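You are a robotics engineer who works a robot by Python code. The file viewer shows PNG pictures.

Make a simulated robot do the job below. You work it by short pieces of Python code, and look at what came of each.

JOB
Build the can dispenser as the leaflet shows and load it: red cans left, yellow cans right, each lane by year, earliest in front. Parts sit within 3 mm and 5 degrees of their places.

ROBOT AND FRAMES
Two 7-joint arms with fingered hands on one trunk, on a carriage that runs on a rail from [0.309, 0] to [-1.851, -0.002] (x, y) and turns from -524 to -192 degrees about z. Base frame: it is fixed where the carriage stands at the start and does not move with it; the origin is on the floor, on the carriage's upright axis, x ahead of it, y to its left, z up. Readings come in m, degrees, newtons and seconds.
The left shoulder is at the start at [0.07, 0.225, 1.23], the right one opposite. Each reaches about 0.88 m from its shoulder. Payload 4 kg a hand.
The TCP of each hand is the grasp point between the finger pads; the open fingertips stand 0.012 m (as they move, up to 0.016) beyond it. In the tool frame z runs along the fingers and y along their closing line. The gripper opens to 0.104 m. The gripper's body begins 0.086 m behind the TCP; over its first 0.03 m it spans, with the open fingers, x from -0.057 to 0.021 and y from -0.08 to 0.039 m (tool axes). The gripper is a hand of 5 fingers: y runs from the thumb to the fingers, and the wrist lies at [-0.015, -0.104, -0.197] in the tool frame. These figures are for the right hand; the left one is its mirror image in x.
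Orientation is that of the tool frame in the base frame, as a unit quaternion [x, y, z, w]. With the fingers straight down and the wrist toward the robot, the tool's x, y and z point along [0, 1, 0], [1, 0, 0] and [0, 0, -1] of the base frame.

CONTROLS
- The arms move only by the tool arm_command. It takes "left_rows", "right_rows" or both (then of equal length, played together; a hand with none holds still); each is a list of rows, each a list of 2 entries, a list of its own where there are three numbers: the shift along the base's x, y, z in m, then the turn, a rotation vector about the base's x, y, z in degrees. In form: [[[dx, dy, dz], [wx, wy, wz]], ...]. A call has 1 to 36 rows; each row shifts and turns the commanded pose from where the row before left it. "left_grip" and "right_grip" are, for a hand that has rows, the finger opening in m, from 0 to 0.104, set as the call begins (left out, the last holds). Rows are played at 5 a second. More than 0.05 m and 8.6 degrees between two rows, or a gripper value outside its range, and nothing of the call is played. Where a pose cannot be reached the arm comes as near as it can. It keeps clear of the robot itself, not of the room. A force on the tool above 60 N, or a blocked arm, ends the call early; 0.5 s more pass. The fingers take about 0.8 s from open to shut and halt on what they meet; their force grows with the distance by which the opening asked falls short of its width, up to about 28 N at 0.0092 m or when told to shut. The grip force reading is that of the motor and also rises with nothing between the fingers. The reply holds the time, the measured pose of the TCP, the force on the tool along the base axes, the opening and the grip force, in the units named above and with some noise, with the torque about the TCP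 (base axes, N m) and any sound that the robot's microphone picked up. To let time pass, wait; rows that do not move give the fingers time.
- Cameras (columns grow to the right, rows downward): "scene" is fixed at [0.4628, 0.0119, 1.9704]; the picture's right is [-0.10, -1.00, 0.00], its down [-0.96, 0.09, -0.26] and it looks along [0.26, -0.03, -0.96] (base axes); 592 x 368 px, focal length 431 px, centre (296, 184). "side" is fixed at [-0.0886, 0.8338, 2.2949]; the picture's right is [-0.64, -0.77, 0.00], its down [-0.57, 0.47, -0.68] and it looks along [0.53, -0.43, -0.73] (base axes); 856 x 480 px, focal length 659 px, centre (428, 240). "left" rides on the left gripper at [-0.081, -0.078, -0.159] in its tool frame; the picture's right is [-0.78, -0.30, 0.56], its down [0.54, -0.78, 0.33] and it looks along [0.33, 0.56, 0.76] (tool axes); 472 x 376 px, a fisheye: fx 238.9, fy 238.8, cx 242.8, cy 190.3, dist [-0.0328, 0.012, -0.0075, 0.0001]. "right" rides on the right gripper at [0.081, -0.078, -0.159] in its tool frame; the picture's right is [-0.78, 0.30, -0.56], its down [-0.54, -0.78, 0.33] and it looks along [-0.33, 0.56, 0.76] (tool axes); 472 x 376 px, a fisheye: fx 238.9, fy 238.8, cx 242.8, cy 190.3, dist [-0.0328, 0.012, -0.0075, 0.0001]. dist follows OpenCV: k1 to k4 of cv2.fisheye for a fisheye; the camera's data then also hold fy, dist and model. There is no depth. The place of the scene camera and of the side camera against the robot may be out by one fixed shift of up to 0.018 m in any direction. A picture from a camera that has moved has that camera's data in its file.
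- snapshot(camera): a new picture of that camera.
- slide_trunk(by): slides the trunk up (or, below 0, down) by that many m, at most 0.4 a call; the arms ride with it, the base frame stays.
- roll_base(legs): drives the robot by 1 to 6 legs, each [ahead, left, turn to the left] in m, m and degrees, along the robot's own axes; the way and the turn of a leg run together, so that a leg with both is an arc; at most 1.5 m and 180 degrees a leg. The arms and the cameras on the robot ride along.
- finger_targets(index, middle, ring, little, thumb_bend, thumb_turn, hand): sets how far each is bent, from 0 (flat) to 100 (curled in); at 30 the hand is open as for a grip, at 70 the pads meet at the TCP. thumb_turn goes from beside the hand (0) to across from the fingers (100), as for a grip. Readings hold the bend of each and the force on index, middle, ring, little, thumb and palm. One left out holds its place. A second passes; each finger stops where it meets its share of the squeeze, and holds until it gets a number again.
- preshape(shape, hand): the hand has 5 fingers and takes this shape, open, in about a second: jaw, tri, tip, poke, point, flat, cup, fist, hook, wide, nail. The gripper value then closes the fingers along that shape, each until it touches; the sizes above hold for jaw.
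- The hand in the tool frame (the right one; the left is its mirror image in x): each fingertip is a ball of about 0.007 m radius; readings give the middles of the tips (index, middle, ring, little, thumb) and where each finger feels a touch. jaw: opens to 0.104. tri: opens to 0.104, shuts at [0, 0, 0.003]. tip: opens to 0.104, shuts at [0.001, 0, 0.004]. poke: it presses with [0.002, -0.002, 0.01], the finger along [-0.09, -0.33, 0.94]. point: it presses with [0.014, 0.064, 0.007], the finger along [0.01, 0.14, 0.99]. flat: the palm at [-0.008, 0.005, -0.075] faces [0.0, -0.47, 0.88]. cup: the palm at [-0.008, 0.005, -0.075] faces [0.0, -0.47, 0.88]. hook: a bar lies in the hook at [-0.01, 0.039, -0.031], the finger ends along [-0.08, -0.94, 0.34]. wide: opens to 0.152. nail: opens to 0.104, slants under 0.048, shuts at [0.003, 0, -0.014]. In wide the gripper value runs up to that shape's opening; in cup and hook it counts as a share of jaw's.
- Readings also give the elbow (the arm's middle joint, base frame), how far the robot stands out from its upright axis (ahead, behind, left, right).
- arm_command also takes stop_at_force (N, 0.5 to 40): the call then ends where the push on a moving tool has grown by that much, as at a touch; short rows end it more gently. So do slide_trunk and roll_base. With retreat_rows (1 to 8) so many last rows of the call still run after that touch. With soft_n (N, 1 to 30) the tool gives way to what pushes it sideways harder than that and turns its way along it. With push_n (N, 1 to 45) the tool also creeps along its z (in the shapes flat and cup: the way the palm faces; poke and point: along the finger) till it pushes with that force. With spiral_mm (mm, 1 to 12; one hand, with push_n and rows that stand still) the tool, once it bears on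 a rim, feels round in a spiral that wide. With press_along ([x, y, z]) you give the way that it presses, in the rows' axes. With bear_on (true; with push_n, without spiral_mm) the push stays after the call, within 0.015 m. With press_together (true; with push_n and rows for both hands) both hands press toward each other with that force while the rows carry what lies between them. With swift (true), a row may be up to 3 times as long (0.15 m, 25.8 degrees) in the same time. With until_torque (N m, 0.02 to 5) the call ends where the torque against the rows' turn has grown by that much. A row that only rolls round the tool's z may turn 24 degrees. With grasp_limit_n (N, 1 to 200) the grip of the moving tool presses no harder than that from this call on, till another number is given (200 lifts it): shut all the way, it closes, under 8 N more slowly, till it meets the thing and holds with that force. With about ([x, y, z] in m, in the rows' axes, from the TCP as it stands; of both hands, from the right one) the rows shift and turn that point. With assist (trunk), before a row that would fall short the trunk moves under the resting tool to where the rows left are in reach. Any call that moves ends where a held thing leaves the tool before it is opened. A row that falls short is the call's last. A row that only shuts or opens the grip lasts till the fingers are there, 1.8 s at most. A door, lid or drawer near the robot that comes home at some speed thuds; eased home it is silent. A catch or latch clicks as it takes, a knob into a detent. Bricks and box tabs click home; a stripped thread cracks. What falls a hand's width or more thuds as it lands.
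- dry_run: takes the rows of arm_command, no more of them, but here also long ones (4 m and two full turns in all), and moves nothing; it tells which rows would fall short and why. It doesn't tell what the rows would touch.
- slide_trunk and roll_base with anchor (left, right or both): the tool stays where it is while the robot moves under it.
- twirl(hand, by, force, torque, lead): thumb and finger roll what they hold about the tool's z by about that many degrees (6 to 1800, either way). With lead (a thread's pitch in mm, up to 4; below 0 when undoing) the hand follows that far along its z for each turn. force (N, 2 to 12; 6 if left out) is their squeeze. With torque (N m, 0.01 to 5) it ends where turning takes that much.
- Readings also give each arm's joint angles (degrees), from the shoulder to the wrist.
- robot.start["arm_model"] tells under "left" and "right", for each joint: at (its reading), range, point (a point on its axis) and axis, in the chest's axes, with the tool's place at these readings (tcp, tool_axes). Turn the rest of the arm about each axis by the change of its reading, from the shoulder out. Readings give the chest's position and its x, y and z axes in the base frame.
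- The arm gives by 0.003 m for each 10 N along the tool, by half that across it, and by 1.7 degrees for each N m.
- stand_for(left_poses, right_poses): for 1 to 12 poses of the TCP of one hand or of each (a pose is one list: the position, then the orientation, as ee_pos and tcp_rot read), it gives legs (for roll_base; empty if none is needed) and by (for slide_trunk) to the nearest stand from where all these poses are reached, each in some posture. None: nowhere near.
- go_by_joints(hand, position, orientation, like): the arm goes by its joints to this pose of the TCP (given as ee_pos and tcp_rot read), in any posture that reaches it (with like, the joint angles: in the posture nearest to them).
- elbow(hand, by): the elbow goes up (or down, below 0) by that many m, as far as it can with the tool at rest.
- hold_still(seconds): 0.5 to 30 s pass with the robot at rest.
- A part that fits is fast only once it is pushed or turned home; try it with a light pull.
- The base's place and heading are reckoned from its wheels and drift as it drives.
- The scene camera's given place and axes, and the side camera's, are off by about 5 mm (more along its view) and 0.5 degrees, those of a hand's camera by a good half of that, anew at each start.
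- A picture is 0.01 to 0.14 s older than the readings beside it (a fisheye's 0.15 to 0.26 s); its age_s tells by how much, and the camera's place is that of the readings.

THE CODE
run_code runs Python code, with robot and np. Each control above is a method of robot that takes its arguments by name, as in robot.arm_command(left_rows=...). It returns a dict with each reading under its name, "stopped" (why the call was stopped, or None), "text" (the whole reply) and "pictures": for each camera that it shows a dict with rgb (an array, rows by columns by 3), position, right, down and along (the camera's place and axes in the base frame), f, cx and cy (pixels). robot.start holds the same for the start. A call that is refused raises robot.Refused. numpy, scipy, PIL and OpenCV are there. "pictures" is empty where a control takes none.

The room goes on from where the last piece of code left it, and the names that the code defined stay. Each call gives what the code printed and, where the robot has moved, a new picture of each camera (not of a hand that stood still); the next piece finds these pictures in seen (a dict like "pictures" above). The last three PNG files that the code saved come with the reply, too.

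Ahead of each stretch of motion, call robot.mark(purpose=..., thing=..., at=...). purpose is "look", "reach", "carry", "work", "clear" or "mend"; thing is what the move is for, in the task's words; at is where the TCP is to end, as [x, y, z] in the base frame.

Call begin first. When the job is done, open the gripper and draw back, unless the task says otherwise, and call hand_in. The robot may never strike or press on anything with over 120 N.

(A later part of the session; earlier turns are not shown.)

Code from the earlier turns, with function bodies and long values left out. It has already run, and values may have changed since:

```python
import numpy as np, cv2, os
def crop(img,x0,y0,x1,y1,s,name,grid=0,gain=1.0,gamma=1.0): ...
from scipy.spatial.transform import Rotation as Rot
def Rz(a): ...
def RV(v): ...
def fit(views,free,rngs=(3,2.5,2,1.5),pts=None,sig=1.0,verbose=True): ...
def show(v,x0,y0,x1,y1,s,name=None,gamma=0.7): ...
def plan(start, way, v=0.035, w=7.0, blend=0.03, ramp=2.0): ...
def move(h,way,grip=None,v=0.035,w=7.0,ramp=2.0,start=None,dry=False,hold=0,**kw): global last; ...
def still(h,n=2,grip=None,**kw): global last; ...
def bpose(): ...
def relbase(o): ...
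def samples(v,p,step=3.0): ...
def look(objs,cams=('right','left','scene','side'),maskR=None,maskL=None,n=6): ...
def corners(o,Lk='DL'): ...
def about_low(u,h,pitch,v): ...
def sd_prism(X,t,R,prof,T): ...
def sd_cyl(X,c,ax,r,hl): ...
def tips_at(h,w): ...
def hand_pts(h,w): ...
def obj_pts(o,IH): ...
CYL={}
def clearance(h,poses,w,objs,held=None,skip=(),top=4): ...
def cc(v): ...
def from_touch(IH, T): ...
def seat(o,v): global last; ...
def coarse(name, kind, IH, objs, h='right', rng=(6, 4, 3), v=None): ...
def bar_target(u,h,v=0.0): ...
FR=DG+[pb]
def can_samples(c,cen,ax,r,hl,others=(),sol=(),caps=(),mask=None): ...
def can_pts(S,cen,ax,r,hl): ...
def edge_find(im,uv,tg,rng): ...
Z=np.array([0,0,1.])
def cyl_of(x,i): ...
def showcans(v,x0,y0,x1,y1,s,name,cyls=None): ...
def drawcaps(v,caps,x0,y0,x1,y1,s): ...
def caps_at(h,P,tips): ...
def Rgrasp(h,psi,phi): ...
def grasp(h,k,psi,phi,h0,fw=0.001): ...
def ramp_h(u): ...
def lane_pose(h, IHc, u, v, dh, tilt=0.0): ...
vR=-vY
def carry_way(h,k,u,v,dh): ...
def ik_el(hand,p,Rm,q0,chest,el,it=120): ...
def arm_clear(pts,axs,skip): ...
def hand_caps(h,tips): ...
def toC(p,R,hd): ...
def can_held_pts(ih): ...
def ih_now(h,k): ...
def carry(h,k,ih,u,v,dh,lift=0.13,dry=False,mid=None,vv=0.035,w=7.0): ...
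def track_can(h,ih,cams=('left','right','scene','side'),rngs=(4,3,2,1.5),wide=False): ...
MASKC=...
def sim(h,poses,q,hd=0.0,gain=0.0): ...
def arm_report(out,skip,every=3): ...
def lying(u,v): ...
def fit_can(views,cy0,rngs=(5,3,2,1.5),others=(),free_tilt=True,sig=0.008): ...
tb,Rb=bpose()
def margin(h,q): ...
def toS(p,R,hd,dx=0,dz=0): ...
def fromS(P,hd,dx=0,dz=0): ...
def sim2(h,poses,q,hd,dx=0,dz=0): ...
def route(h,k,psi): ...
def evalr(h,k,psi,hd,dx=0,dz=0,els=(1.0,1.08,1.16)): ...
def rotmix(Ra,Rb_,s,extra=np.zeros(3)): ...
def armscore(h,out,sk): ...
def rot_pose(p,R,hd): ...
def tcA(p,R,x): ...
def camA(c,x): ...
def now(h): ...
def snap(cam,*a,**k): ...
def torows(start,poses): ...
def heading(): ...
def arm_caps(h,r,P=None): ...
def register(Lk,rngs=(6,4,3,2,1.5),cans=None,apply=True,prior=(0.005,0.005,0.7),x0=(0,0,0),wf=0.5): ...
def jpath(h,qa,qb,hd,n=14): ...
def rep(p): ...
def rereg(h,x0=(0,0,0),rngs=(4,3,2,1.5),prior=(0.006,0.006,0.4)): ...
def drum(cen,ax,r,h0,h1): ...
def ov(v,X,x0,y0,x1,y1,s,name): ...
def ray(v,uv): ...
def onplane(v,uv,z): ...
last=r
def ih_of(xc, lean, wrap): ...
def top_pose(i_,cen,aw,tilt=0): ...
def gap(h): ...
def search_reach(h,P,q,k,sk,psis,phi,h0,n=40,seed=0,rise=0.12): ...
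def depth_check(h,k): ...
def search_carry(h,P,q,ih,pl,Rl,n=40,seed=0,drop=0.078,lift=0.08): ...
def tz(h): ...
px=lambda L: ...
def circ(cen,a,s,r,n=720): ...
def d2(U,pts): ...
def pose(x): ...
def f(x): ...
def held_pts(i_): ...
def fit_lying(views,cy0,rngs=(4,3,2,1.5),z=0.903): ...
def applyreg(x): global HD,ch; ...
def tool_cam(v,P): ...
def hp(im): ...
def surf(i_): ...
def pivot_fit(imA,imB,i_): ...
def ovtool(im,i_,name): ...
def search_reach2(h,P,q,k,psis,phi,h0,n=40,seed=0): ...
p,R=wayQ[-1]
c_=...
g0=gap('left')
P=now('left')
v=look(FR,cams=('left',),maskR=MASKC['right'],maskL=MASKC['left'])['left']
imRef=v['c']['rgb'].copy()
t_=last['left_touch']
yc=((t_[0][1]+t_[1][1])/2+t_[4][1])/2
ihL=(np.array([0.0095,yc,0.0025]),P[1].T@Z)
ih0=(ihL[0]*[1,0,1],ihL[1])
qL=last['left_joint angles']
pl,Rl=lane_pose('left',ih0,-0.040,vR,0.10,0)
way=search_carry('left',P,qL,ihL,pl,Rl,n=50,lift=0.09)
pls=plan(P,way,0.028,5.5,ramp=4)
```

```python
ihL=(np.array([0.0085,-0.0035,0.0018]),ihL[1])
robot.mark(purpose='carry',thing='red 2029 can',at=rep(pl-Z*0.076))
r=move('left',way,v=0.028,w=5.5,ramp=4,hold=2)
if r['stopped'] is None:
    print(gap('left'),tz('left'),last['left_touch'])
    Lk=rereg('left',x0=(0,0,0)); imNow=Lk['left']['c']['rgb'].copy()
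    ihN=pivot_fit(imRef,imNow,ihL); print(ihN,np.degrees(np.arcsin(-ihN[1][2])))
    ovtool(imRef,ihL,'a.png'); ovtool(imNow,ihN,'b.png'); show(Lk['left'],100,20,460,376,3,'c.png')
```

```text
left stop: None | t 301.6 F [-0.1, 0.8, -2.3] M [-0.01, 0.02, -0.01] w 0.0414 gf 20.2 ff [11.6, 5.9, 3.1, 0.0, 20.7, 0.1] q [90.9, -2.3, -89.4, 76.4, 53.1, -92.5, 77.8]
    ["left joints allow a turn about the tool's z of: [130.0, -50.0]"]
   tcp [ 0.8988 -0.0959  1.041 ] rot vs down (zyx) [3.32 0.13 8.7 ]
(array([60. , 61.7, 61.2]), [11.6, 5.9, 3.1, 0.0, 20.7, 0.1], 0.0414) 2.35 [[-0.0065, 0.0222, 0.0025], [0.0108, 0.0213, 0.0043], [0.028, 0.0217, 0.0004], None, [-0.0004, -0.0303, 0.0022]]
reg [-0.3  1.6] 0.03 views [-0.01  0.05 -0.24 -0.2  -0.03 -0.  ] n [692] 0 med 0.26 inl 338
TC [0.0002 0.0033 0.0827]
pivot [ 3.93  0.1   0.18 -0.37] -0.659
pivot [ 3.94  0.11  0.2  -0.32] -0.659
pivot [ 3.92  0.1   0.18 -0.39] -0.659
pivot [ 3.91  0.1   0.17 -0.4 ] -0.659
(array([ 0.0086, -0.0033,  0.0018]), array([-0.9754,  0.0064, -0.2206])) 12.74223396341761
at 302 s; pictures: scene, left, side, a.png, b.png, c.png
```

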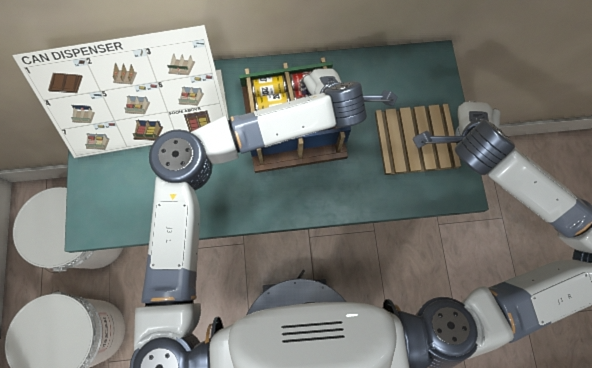

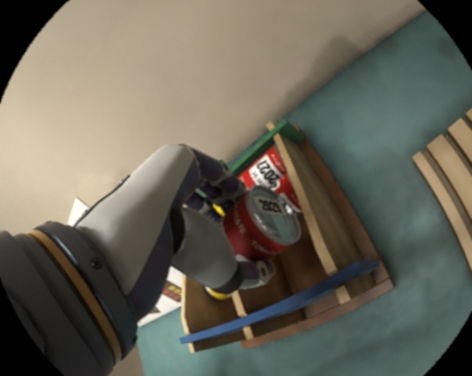

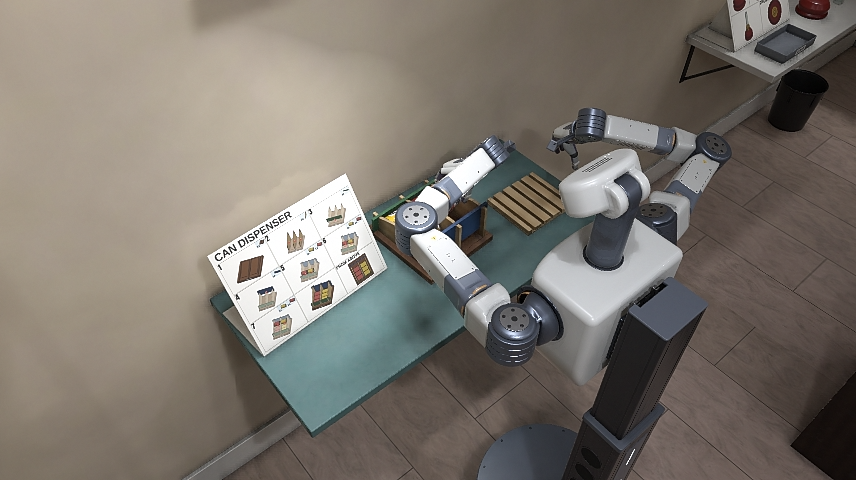

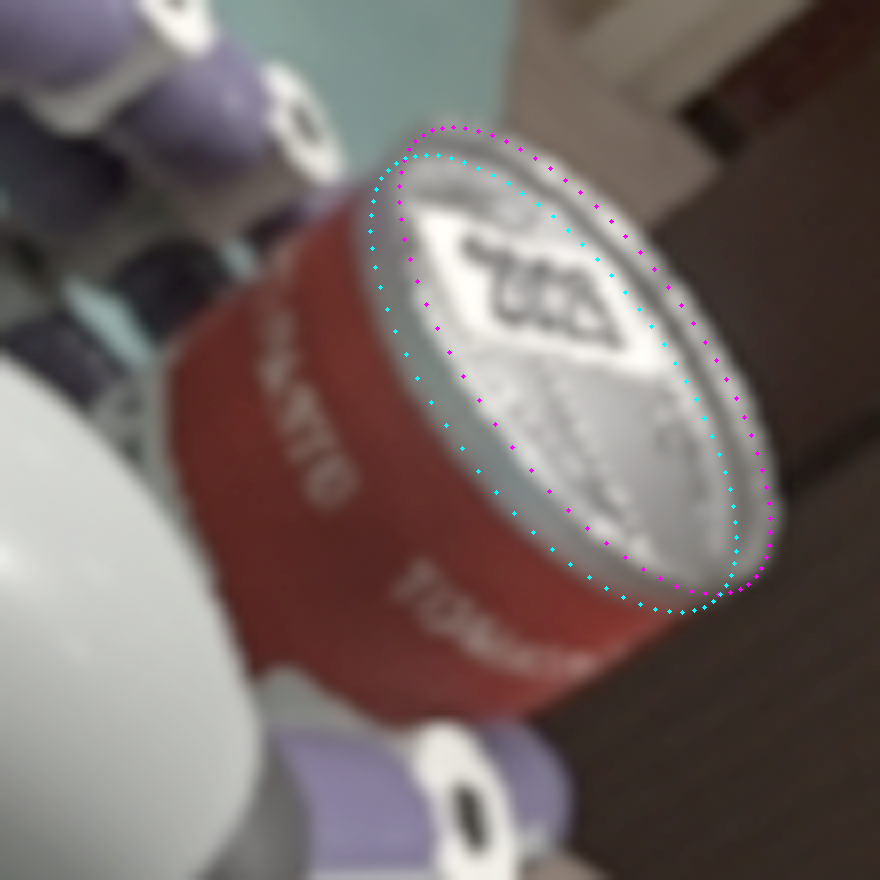

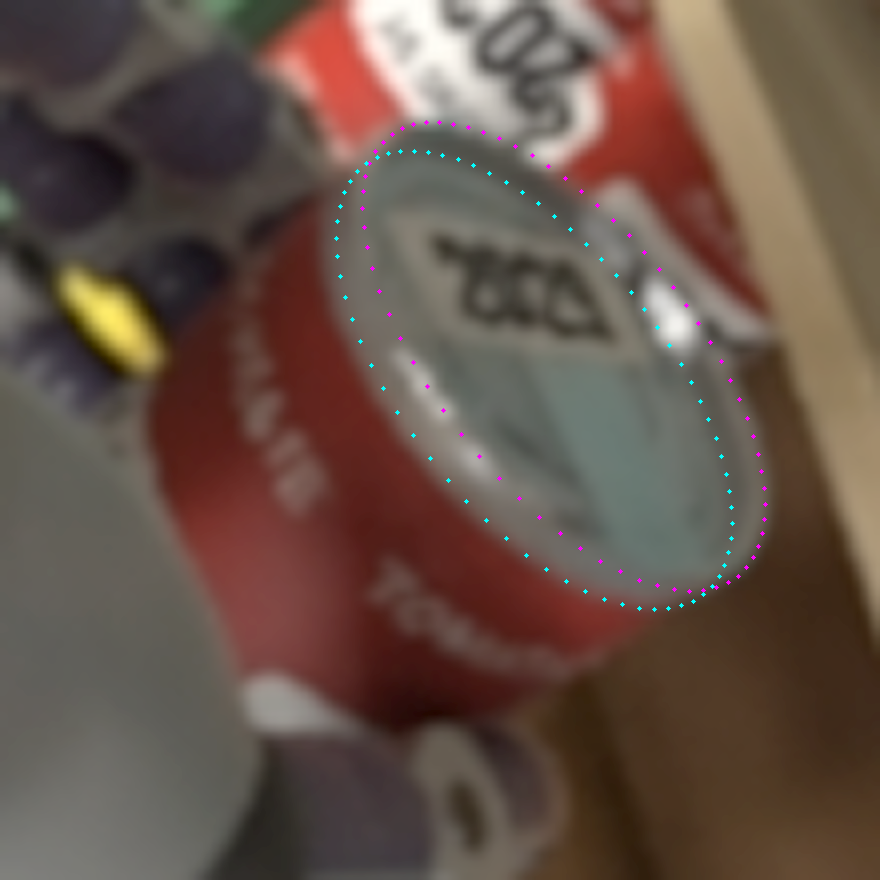

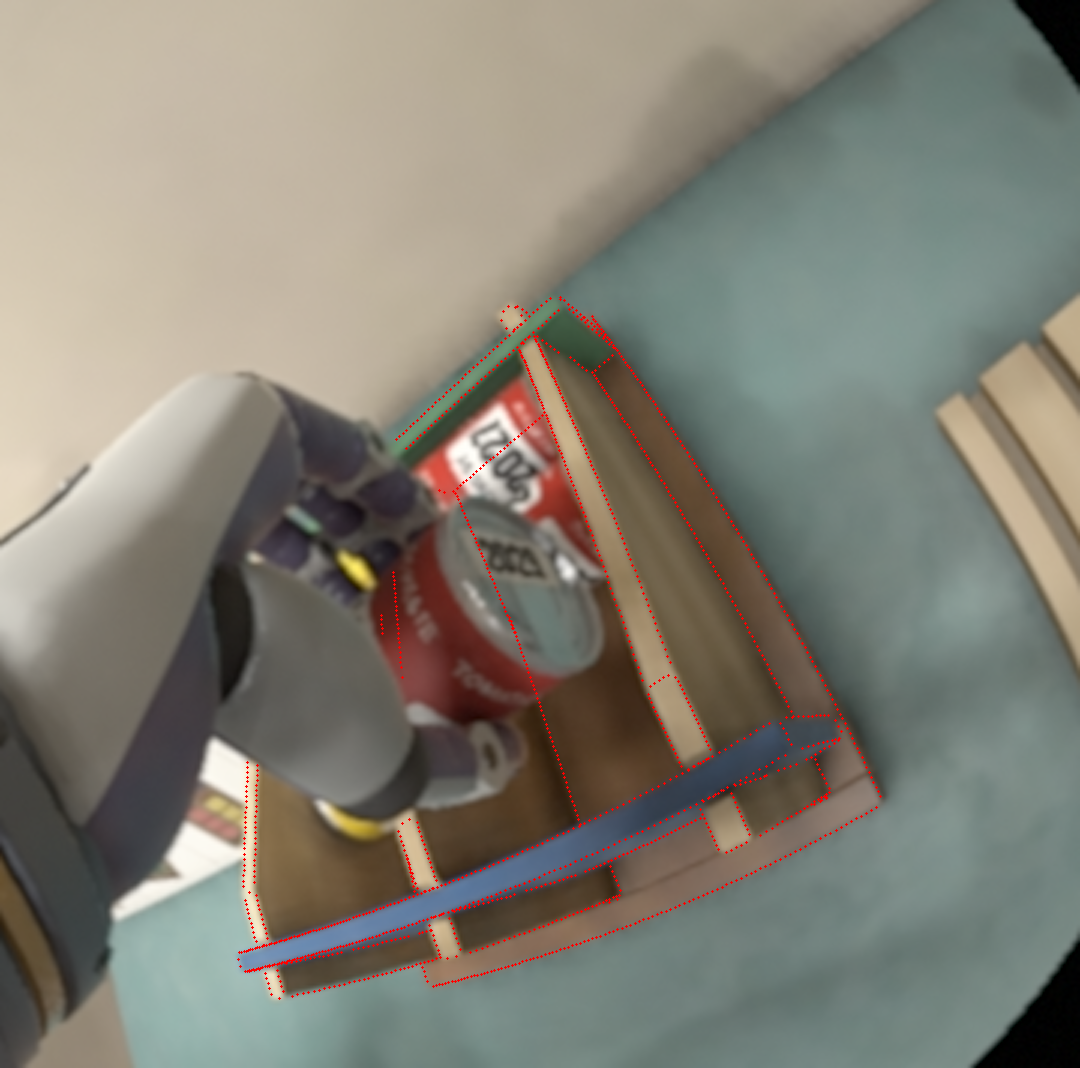

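```python
a_=np.array([-0.9754,0.010,-0.223]); ihL=(ihN[0],a_/np.linalg.norm(a_)); ih0=(ihL[0]*[1,0,1],ihL[1]); HD=heading()
pl,Rl=lane_pose('left',ih0,-0.0405,vR+0.0006,0.0235)
print(clearance('left',[(pl+Z*z,Rl) for z in (0,0.01,0.02,0.04,0.06,0.08)],0.0575,FR,top=4))
r=move('left',[(pl+Z*0.070,Rl),(pl+Z*0.050,Rl)],v=0.004,w=1.5,ramp=1,hold=1,stop_at_force=2.5)
print(now('left')[0]-pl,gap('left'),tz('left'))
Lk=look(FR,cams=('left',),maskR=MASKC['right'],maskL=MASKC['left']); x=register(Lk,apply=False,rngs=(3,2,1.5),prior=(0.004,0.004,0.3),wf=1.0)
im3=Lk['left']['c']['rgb']; ih3=pivot_fit(imNow,im3,ihN); print(ih3)
Pw=tcA(*now('left'),x[:3]); print('can',(Rb.T@(Pw[0]+Z*x[5]+Pw[1]@ih3[0]-tb)*1e3).round(1),(Rb.T@Pw[1]@ih3[1]).round(3))
show(Lk['left'],180,130,380,330,5,'c.png')
```

```text
[(4.0, 'pb', 'thumb0', 0), (4.8, 'R28L', 'index2', 0), (9.7, 'p2', 'little2', 0), (10.4, 'p3', 'thumb0', 0)]
left stop: None | t 303.8 F [-0.2, -0.7, -2.2] M [-0.01, -0.01, 0.02] w 0.0408 gf 20.2 ff [10.6, 6.2, 2.9, 0.0, 19.6, 0.0] q [89.3, -4.8, -92.2, 73.4, 51.5, -93.5, 76.8]
    ["left joints allow a turn about the tool's z of: [120.0, -40.0]"]
   tcp [ 0.8991 -0.0921  1.0157] rot vs down (zyx) [ 3.55  0.09 13.13]
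[0.0004 0.0013 0.0509] (array([60. , 61.7, 61.4]), [10.6, 6.2, 2.9, 0.0, 19.6, 0.0], 0.0408) 2.6
reg [-1.2 -0.6] -0.02 views [-0.08 -0.04  0.31 -0.18 -0.11  0.01] n [712] 0 med 0.25 inl 356
pivot [-0.45  0.02 -0.29  0.22] -0.857
pivot [-0.45  0.02 -0.28  0.21] -0.857
pivot [-0.45  0.02 -0.28  0.22] -0.857
pivot [-0.45  0.02 -0.28  0.22] -0.857
(array([ 0.0086, -0.0036,  0.002 ]), array([-0.9771,  0.0064, -0.2128]))
can [-45.  -49.7 117. ] [ 0.002 -1.    -0.015]
at 304 s; pictures: scene, left, side, c.png
```

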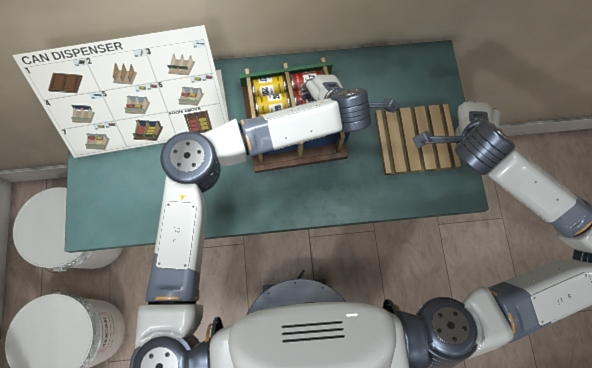

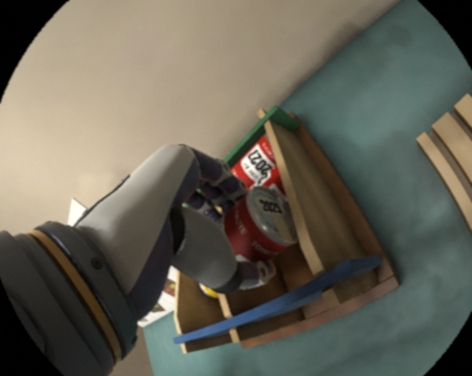

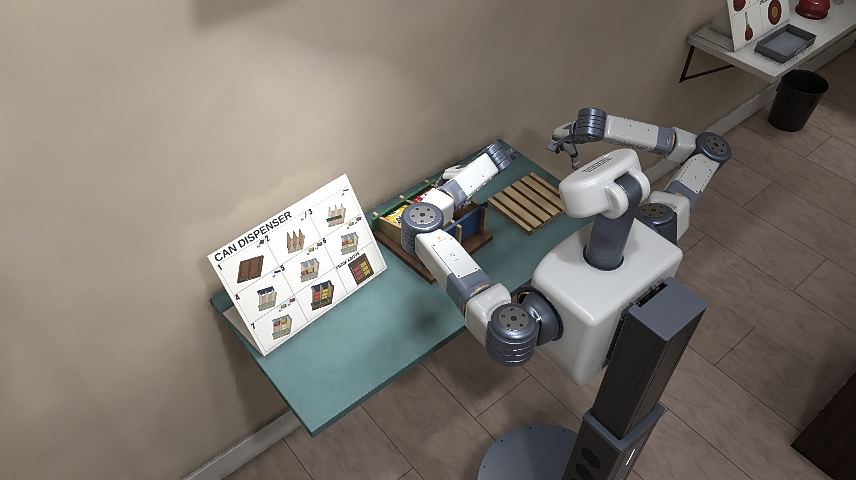

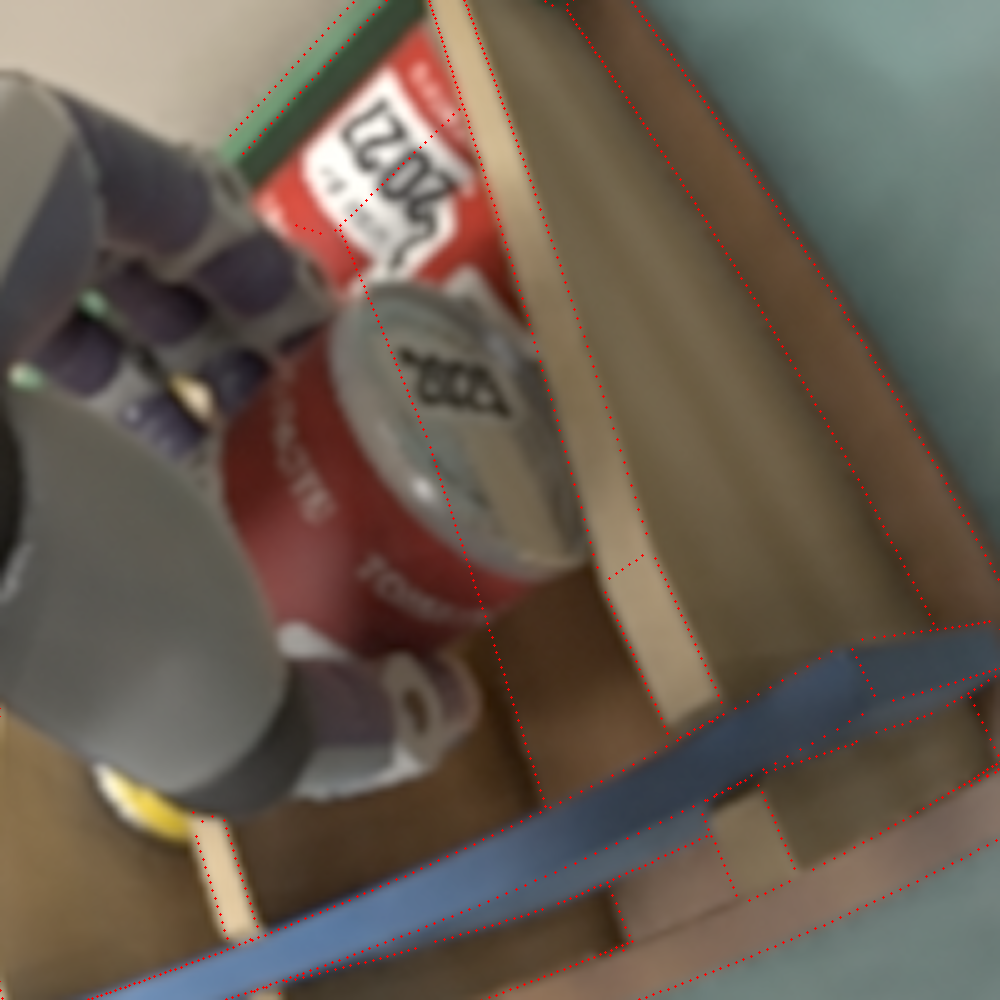

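```python
r=move('left',[(pl-Z*0.001+[0.0005,0,0],Rl)],v=0.005,w=1.5,ramp=1,hold=1,stop_at_force=2.5)
print(now('left')[0]-pl,gap('left'),tz('left'))
Lk=look(FR,cams=('left',),maskR=MASKC['right'],maskL=MASKC['left']); x=register(Lk,apply=False,rngs=(3,2,1.5),prior=(0.004,0.004,0.3),wf=1.0)
Pw=tcA(*now('left'),x[:3]); Pw=(Pw[0]+Z*x[5],Pw[1]); print('can',(Rb.T@(Pw[0]+Pw[1]@ih3[0]-tb)*1e3).round(1)); print(clearance('left',[Pw],0.0575,FR,top=4))
show(Lk['left'],140,110,380,376,4,'c.png')
```

```text
left stop: None | t 306.6 F [0.5, 0.5, -1.3] M [-0.03, 0.01, -0.01] w 0.0408 gf 20.2 ff [10.4, 6.1, 2.9, 0.0, 19.7, 0.1] q [82.5, -4.9, -93.1, 72.4, 45.3, -90.7, 77.8]
    ["left joints allow a turn about the tool's z of: [120.0, -40.0]"]
   tcp [ 0.898  -0.0921  0.9633] rot vs down (zyx) [ 3.13  0.12 12.59]
[-0.0007  0.0013 -0.0015] (array([60. , 61.7, 61.4]), [10.4, 6.1, 2.9, 0.0, 19.7, 0.1], 0.0408) 2.58
reg [ 0.9 -1.8] -0.02 views [ 0.05 -0.11  0.97 -0.18 -0.05  0.01] n [718] 0 med 0.28 inl 326
can [-44.  -51.   65.2]
[(4.1, 'pb', 'thumb0', 0), (4.4, 'R28L', 'index2', 0), (9.9, 'p3', 'thumb0', 0), (10.3, 'p2', 'little2', 0)]
at 307 s; pictures: scene, left, side, c.png
```

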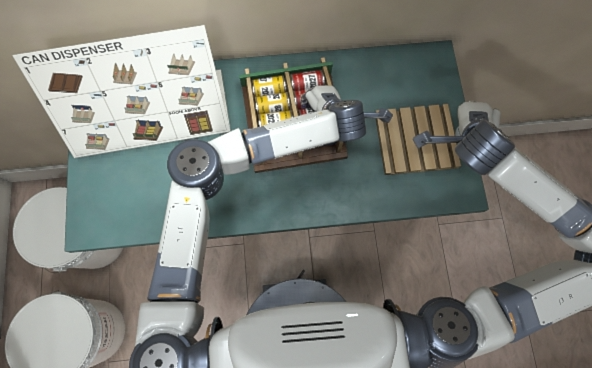

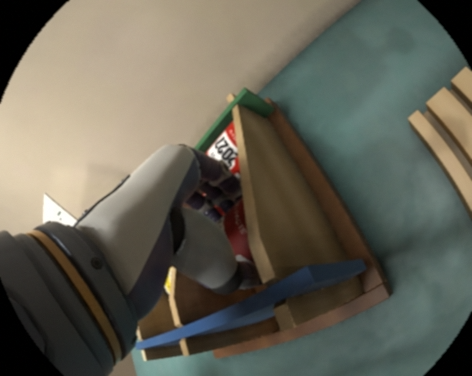

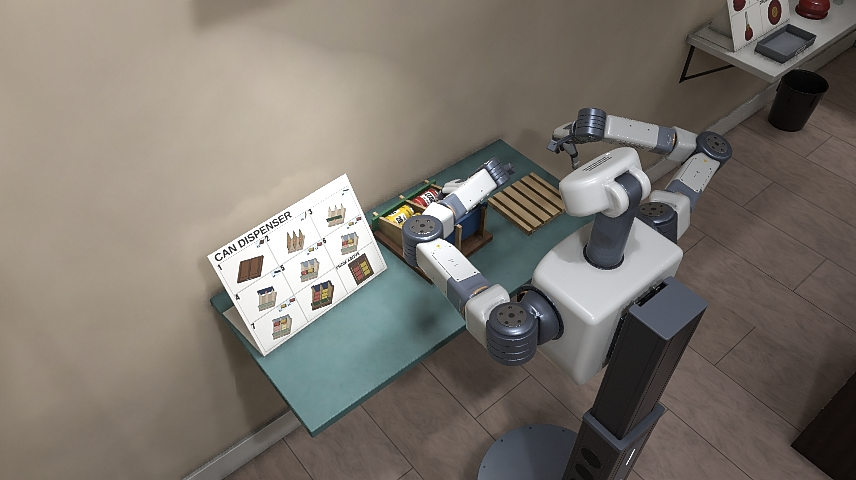

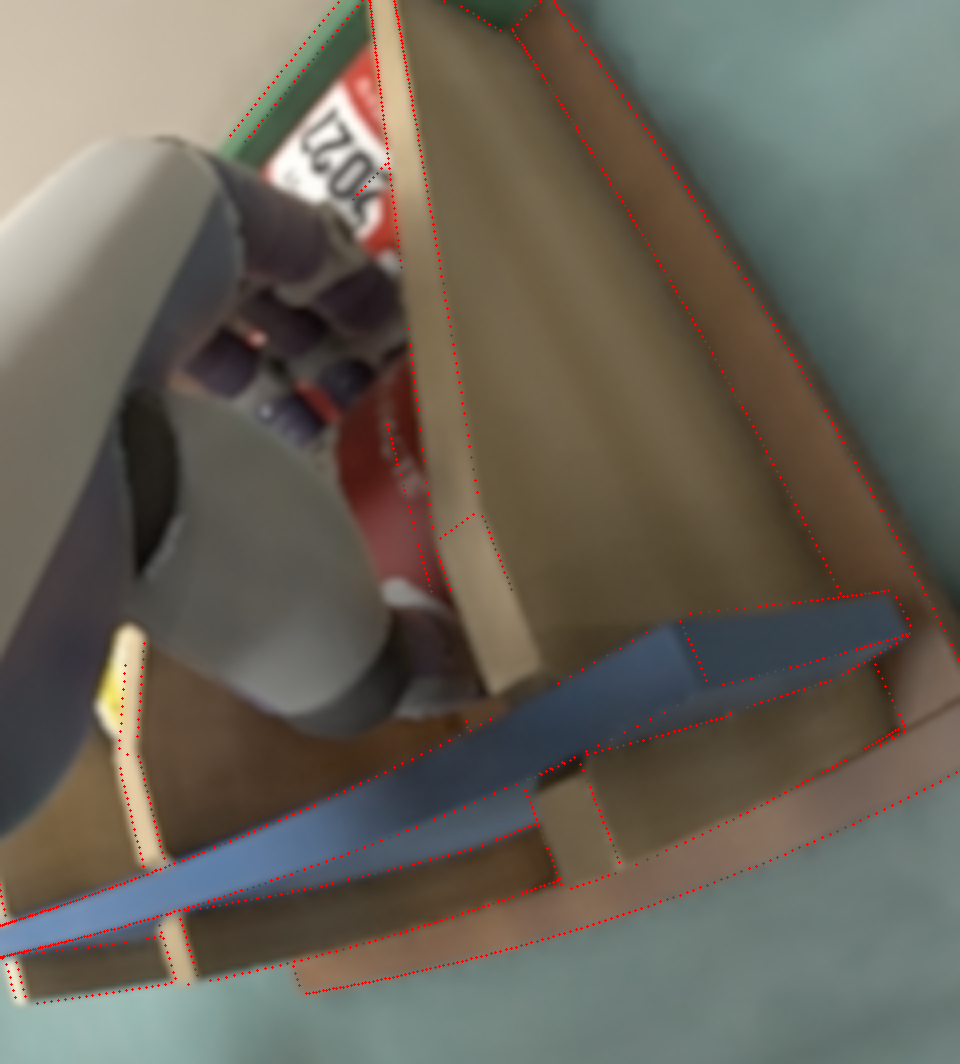

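```python
P=now('left'); up=P[0]+Z*0.10+[0.001,0,0]; fin=np.array([0.80,0.16,1.12]); Rf=Rz(-8)@P[1]
way=[(up+[-0.01,0.03,0.025],P[1]),(fin,Rf)]; pls=plan((up,P[1]),way,0.03,5); print(clearance('left',pls,0.09,FR,top=3)); arm_report(sim('left',[(up,P[1])]+pls,last['left_joint angles'],hd=HD),[],5)
robot.mark(purpose='clear',thing='red 2029 can',at=rep(fin))
r=still('left',4,grip=0.057); print([l for l in r['text'].split('\n') if 'heard' in l])
r=move('left',[(up,P[1])],v=0.02,w=3,ramp=4)
crop(snap('left'),140,60,420,360,3,'a.png',gamma=0.8)
r=move('left',way,grip=0.09,v=0.03,w=5,hold=2)
CYL['R29L']=lying(-0.028,vR)
Lk=look(FR,maskR=MASKC['right'],maskL=MASKC['left'])
crop(Lk['scene']['c'],220,40,380,190,6,'b.png',gamma=0.9); crop(Lk['left']['c'],230,20,472,260,4,'c.png',gamma=0.9);
```

```text
[(49.3, 'pb', 'thumb2', 0), (64.2, 'p3', 'thumb2', 0), (66.1, 'p2', 'thumb2', 0)]
0 [ 91.  -4. -87.  74.  51. -97.  73.] err 0.000 elbow [0.71 0.18 1.24] (283, 'Y29L') (271, 'Y29L', 'forearm')
5 [  93.   14.  -83.   98.   55. -103.   74.] err 0.000 elbow [0.71 0.29 1.25] (306, 'table') (303, 'Y29L', 'drum')
10 [  93.   40.  -78.  122.   60. -101.   67.] err 0.000 elbow [0.65 0.43 1.25] (307, 'table') (331, 'table', 'forearm')
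12 [  94.   44.  -77.  125.   61. -101.   65.] err 0.000 elbow [0.63 0.45 1.25] (306, 'table') (330, 'table', 'forearm')
left stop: None | t 308.2 F [0.0, 0.4, 0.5] M [-0.03, -0.04, 0.0] w 0.0575 gf 0.2 ff [0.4, 0.0, 0.0, 0.1, 0.1, 0.0] q [82.6, -4.9, -93.0, 72.3, 45.3, -90.7, 77.7]
    ["left joints allow a turn about the tool's z of: [120.0, -40.0]"]
   tcp [ 0.8985 -0.0921  0.9649] rot vs down (zyx) [ 3.    0.12 12.67]
[]
left stop: None | t 310.4 F [0.2, 0.2, 0.3] M [-0.02, 0.01, -0.01] w 0.0574 gf 0.0 ff [0.0, 0.1, 0.0, 0.1, 0.0, 0.0] q [92.0, -4.8, -87.2, 73.3, 52.5, -97.0, 73.3]
    ["left joints allow a turn about the tool's z of: [120.0, -40.0]"]
   tcp [ 0.8991 -0.0934  1.0634] rot vs down (zyx) [ 3.    0.04 12.6 ]
left stop: None | t 313.2 F [0.3, -0.7, 0.5] M [-0.02, 0.0, 0.01] w 0.0907 gf 0.1 ff [0.0, 0.0, 0.1, 0.1, 0.1, 0.0] q [95.4, 43.6, -79.4, 124.8, 62.1, -99.8, 66.6]
    ["left joints allow a turn about the tool's z of: [220.0, -130.0]"]
   tcp [0.7986 0.1608 1.1193] rot vs down (zyx) [-4.68 -0.18 12.81]
at 313 s; pictures: scene, left, side, a.png, b.png, c.png
```

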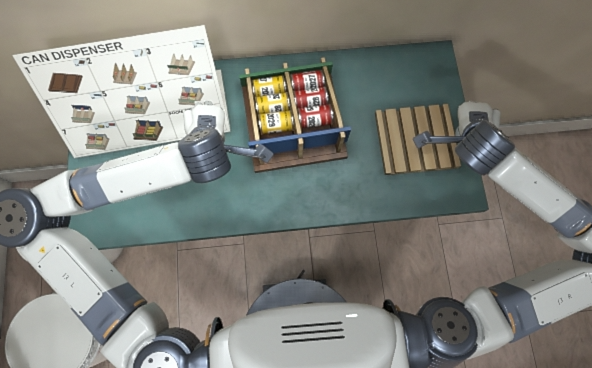

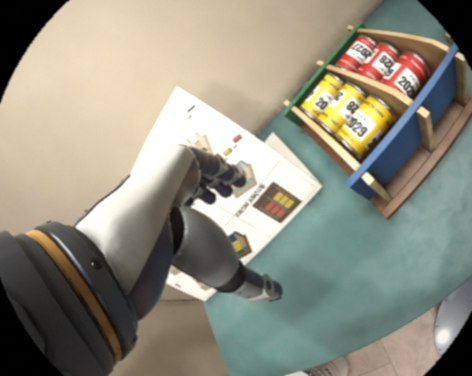

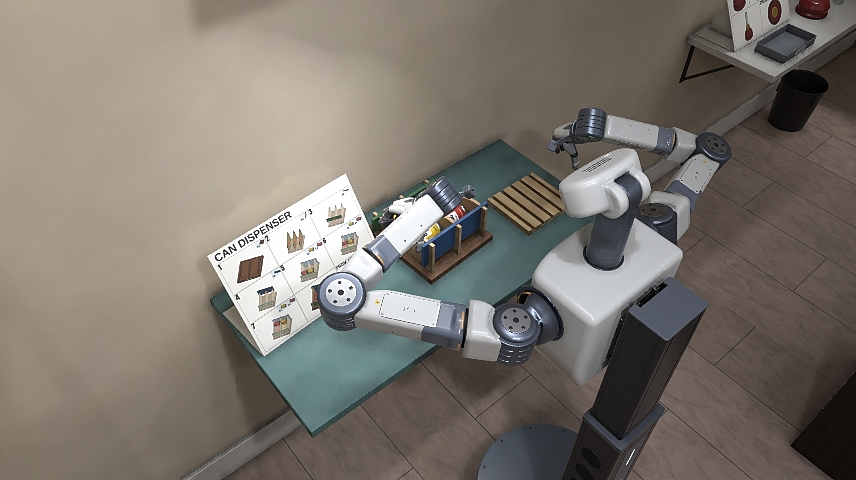

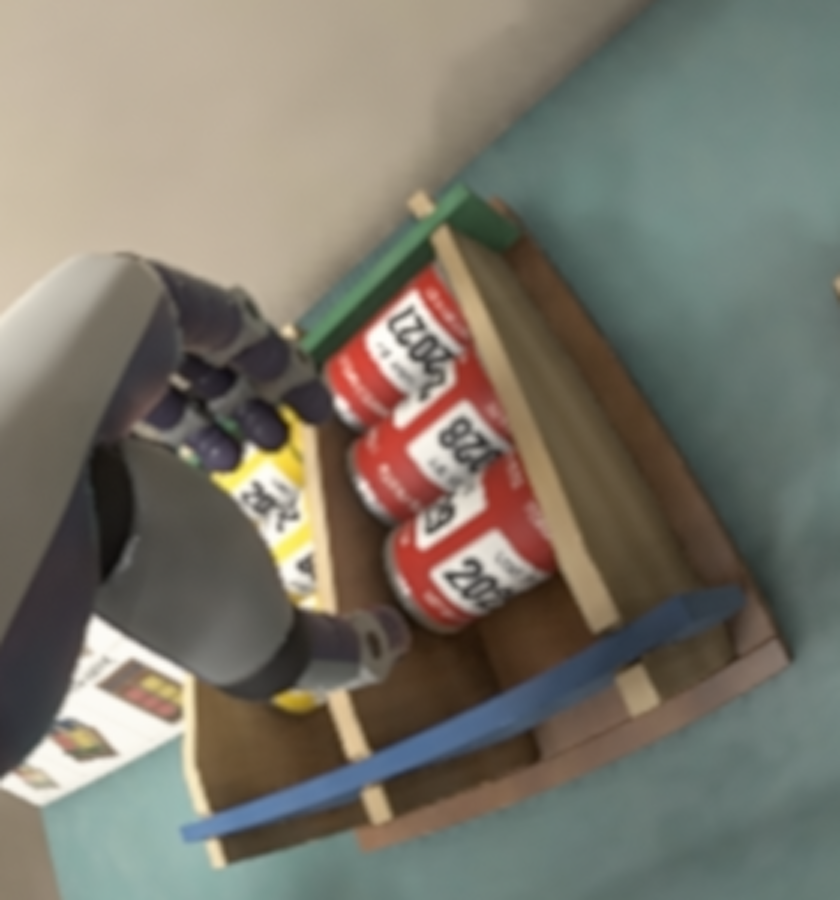

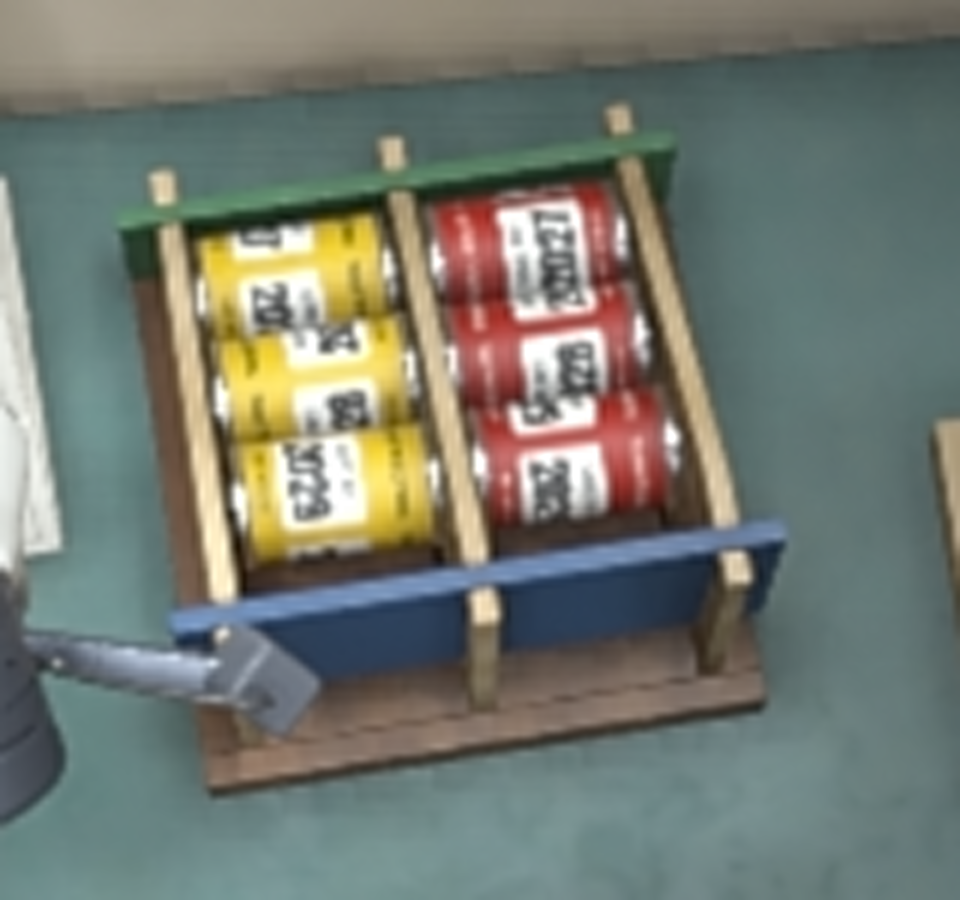

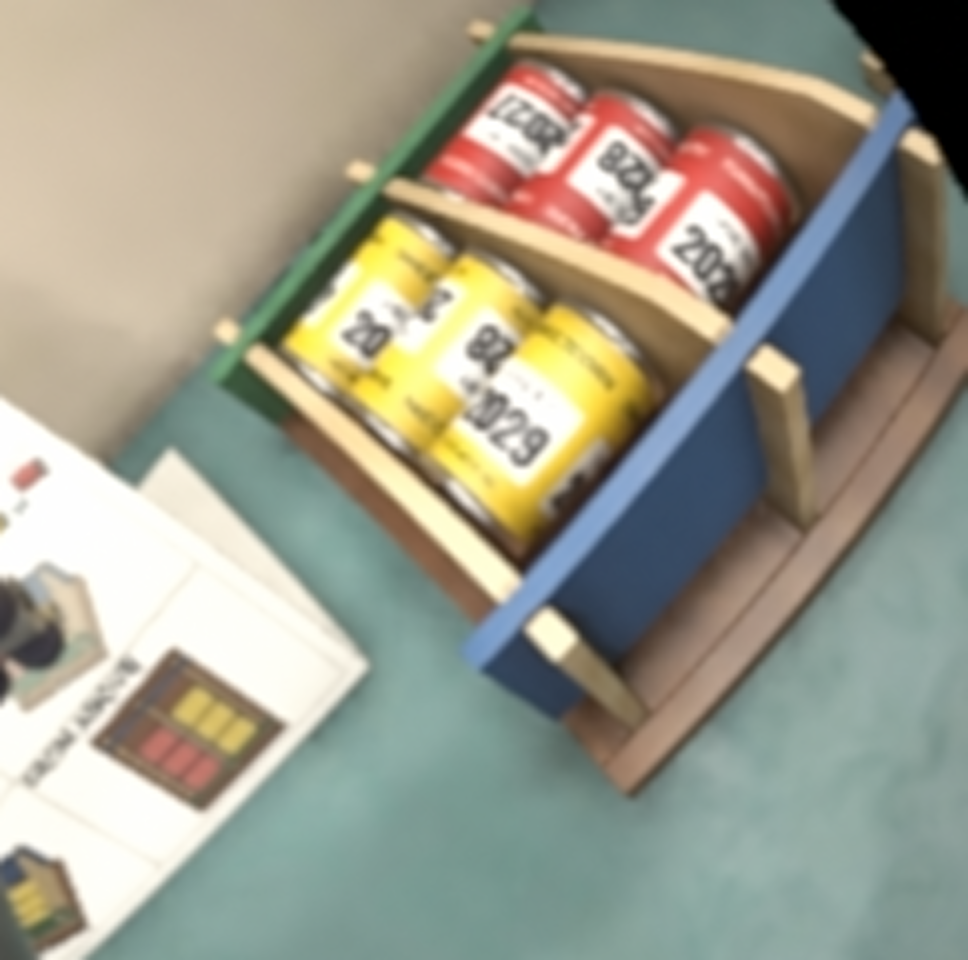

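```python
before={o['name']:relbase(o) for o in FR[1:]}; b0=bpose()
x=register(Lk,apply=False,rngs=(3,2,1.5),prior=(0.004,0.004,0.3),wf=1.0)
V=[Lk[k] for k in ('left','right','scene','side')]
fit(V,[o['name'] for o in FR]+[Lk['left']['name'],Lk['right']['name']],rngs=(2.5,2,1.5))
tb,Rb=bpose(); print('base moved mm',((tb-b0[0])*1e3).round(1),np.degrees(Rot.from_matrix(Rb@b0[1].T).as_rotvec()).round(2))
for o in FR[1:]: print(o['name'],'now',relbase(o),'\n   before',before[o['name']])
for k in ('Y27L','Y28L','Y29L','R27L','R28L','R29L'):
    c_=fit_can([Lk['scene'],Lk['left']],CYL[k],rngs=(2.5,2,1.5),sig=0.004); print(k,(Rb.T@(c_[0]-tb)*1e3).round(1))
show(Lk['left'],270,20,472,230,5,'a.png'); showcans(Lk['scene'],220,40,380,190,6,'b.png')
print(last['left_gripper_width'],last['right_gripper_width'],now('left')[0],now('right')[0])
```

```text
reg [ 0.9 -1.9] -0.06 views [-0.59  1.11  1.08  0.05 -0.03  0.08  0.64 -1.23 -0.46 -0.06  0.03 -0.03] n [236, 825] 0 med 0.25 inl 546
left96 792 med|r| 0.27; right96 237 med|r| 0.20; scene96 528 med|r| 0.20; side96 200 med|r| 0.10; 
base moved mm [-0.1  0.2  0.1] [ 0.   -0.    0.11]
p1 now (array([ 0.0005,  0.1014, -0.0145]), array([179.9611,  -0.0059,   0.0064])) 
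   before (array([ 0.0004,  0.1019, -0.0145]), array([179.9977,   0.0021,  -0.2519]))
p2 now (array([ 0.0005, -0.0006, -0.0146]), array([179.8652,  -0.0245,   0.214 ])) 
   before (array([ 0.0004, -0.0003, -0.0145]), array([179.9901,  -0.0099,  -0.0171]))
p3 now (array([ 0.0005, -0.1025, -0.0149]), array([179.9679,  -0.0349,   0.0907])) 
   before (array([ 0.0004, -0.1016, -0.014 ]), array([-179.8711,    0.0081,    0.3181]))
pg now (array([ 0.1056, -0.0007,  0.0074]), array([-90.1012,   0.03  ,   0.0283])) 
   before (array([ 0.1057, -0.0006,  0.0075]), array([-89.9633,   0.0073,   0.0687]))
pb now (array([-0.1039, -0.0004,  0.0258]), array([-90.1008,   0.0126,   0.0481])) 
   before (array([-0.104 , -0.0003,  0.0257]), array([-89.994 ,   0.0132,   0.0592]))
n [60, 58] res 0.16 moved [-1.5  2.2  4. ] [-1.5 -1.9]
Y27L [73.8 52.8 35.2]
n [62, 54] res 0.31 moved [-0.4 -1.  -0.3] [-0.4  0.6]
Y28L [23.2 49.6 35.7]
n [62, 62] res 0.2 moved [-1.   2.  -1.1] [ 0.2 -0. ]
Y29L [-28.7  52.8  39.8]
n [46, 38] res 0.28 moved [0.6 0.3 0.8] [-0.9 -0.9]
R27L [ 75.6 -51.1  32. ]
n [44, 35] res 0.2 moved [-0.7  0.2 -0.3] [ 0.  -0.3]
R28L [ 22.8 -51.   35.7]
n [46, 37] res 0.32 moved [-1.7 -2.1  0.3] [ 0.5 -1.3]
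R29L [-29.9 -53.1  41.2]
0.0907 0.0647 [0.7986 0.1608 1.1193] [ 0.7593 -0.3825  1.1087]
at 313 s; pictures: a.png, b.png
```

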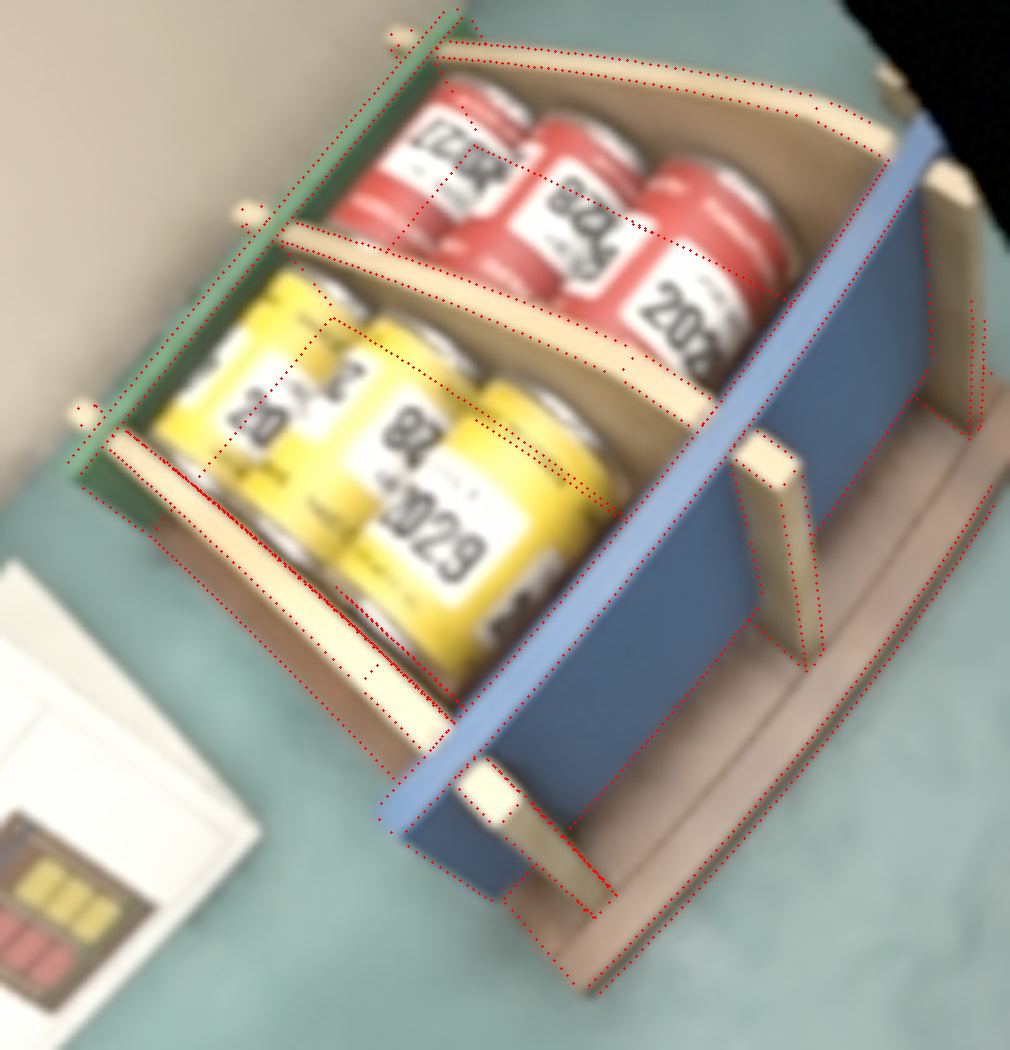

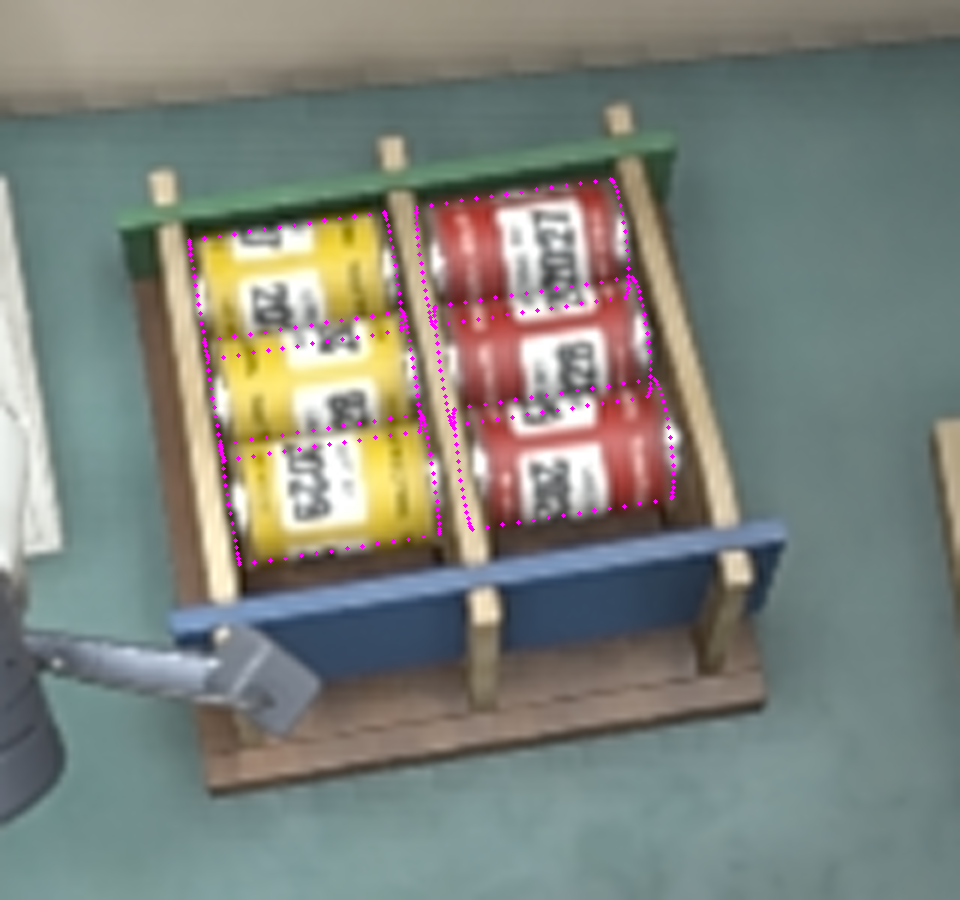

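Request:
hand_in()

```text
Handed in.
```

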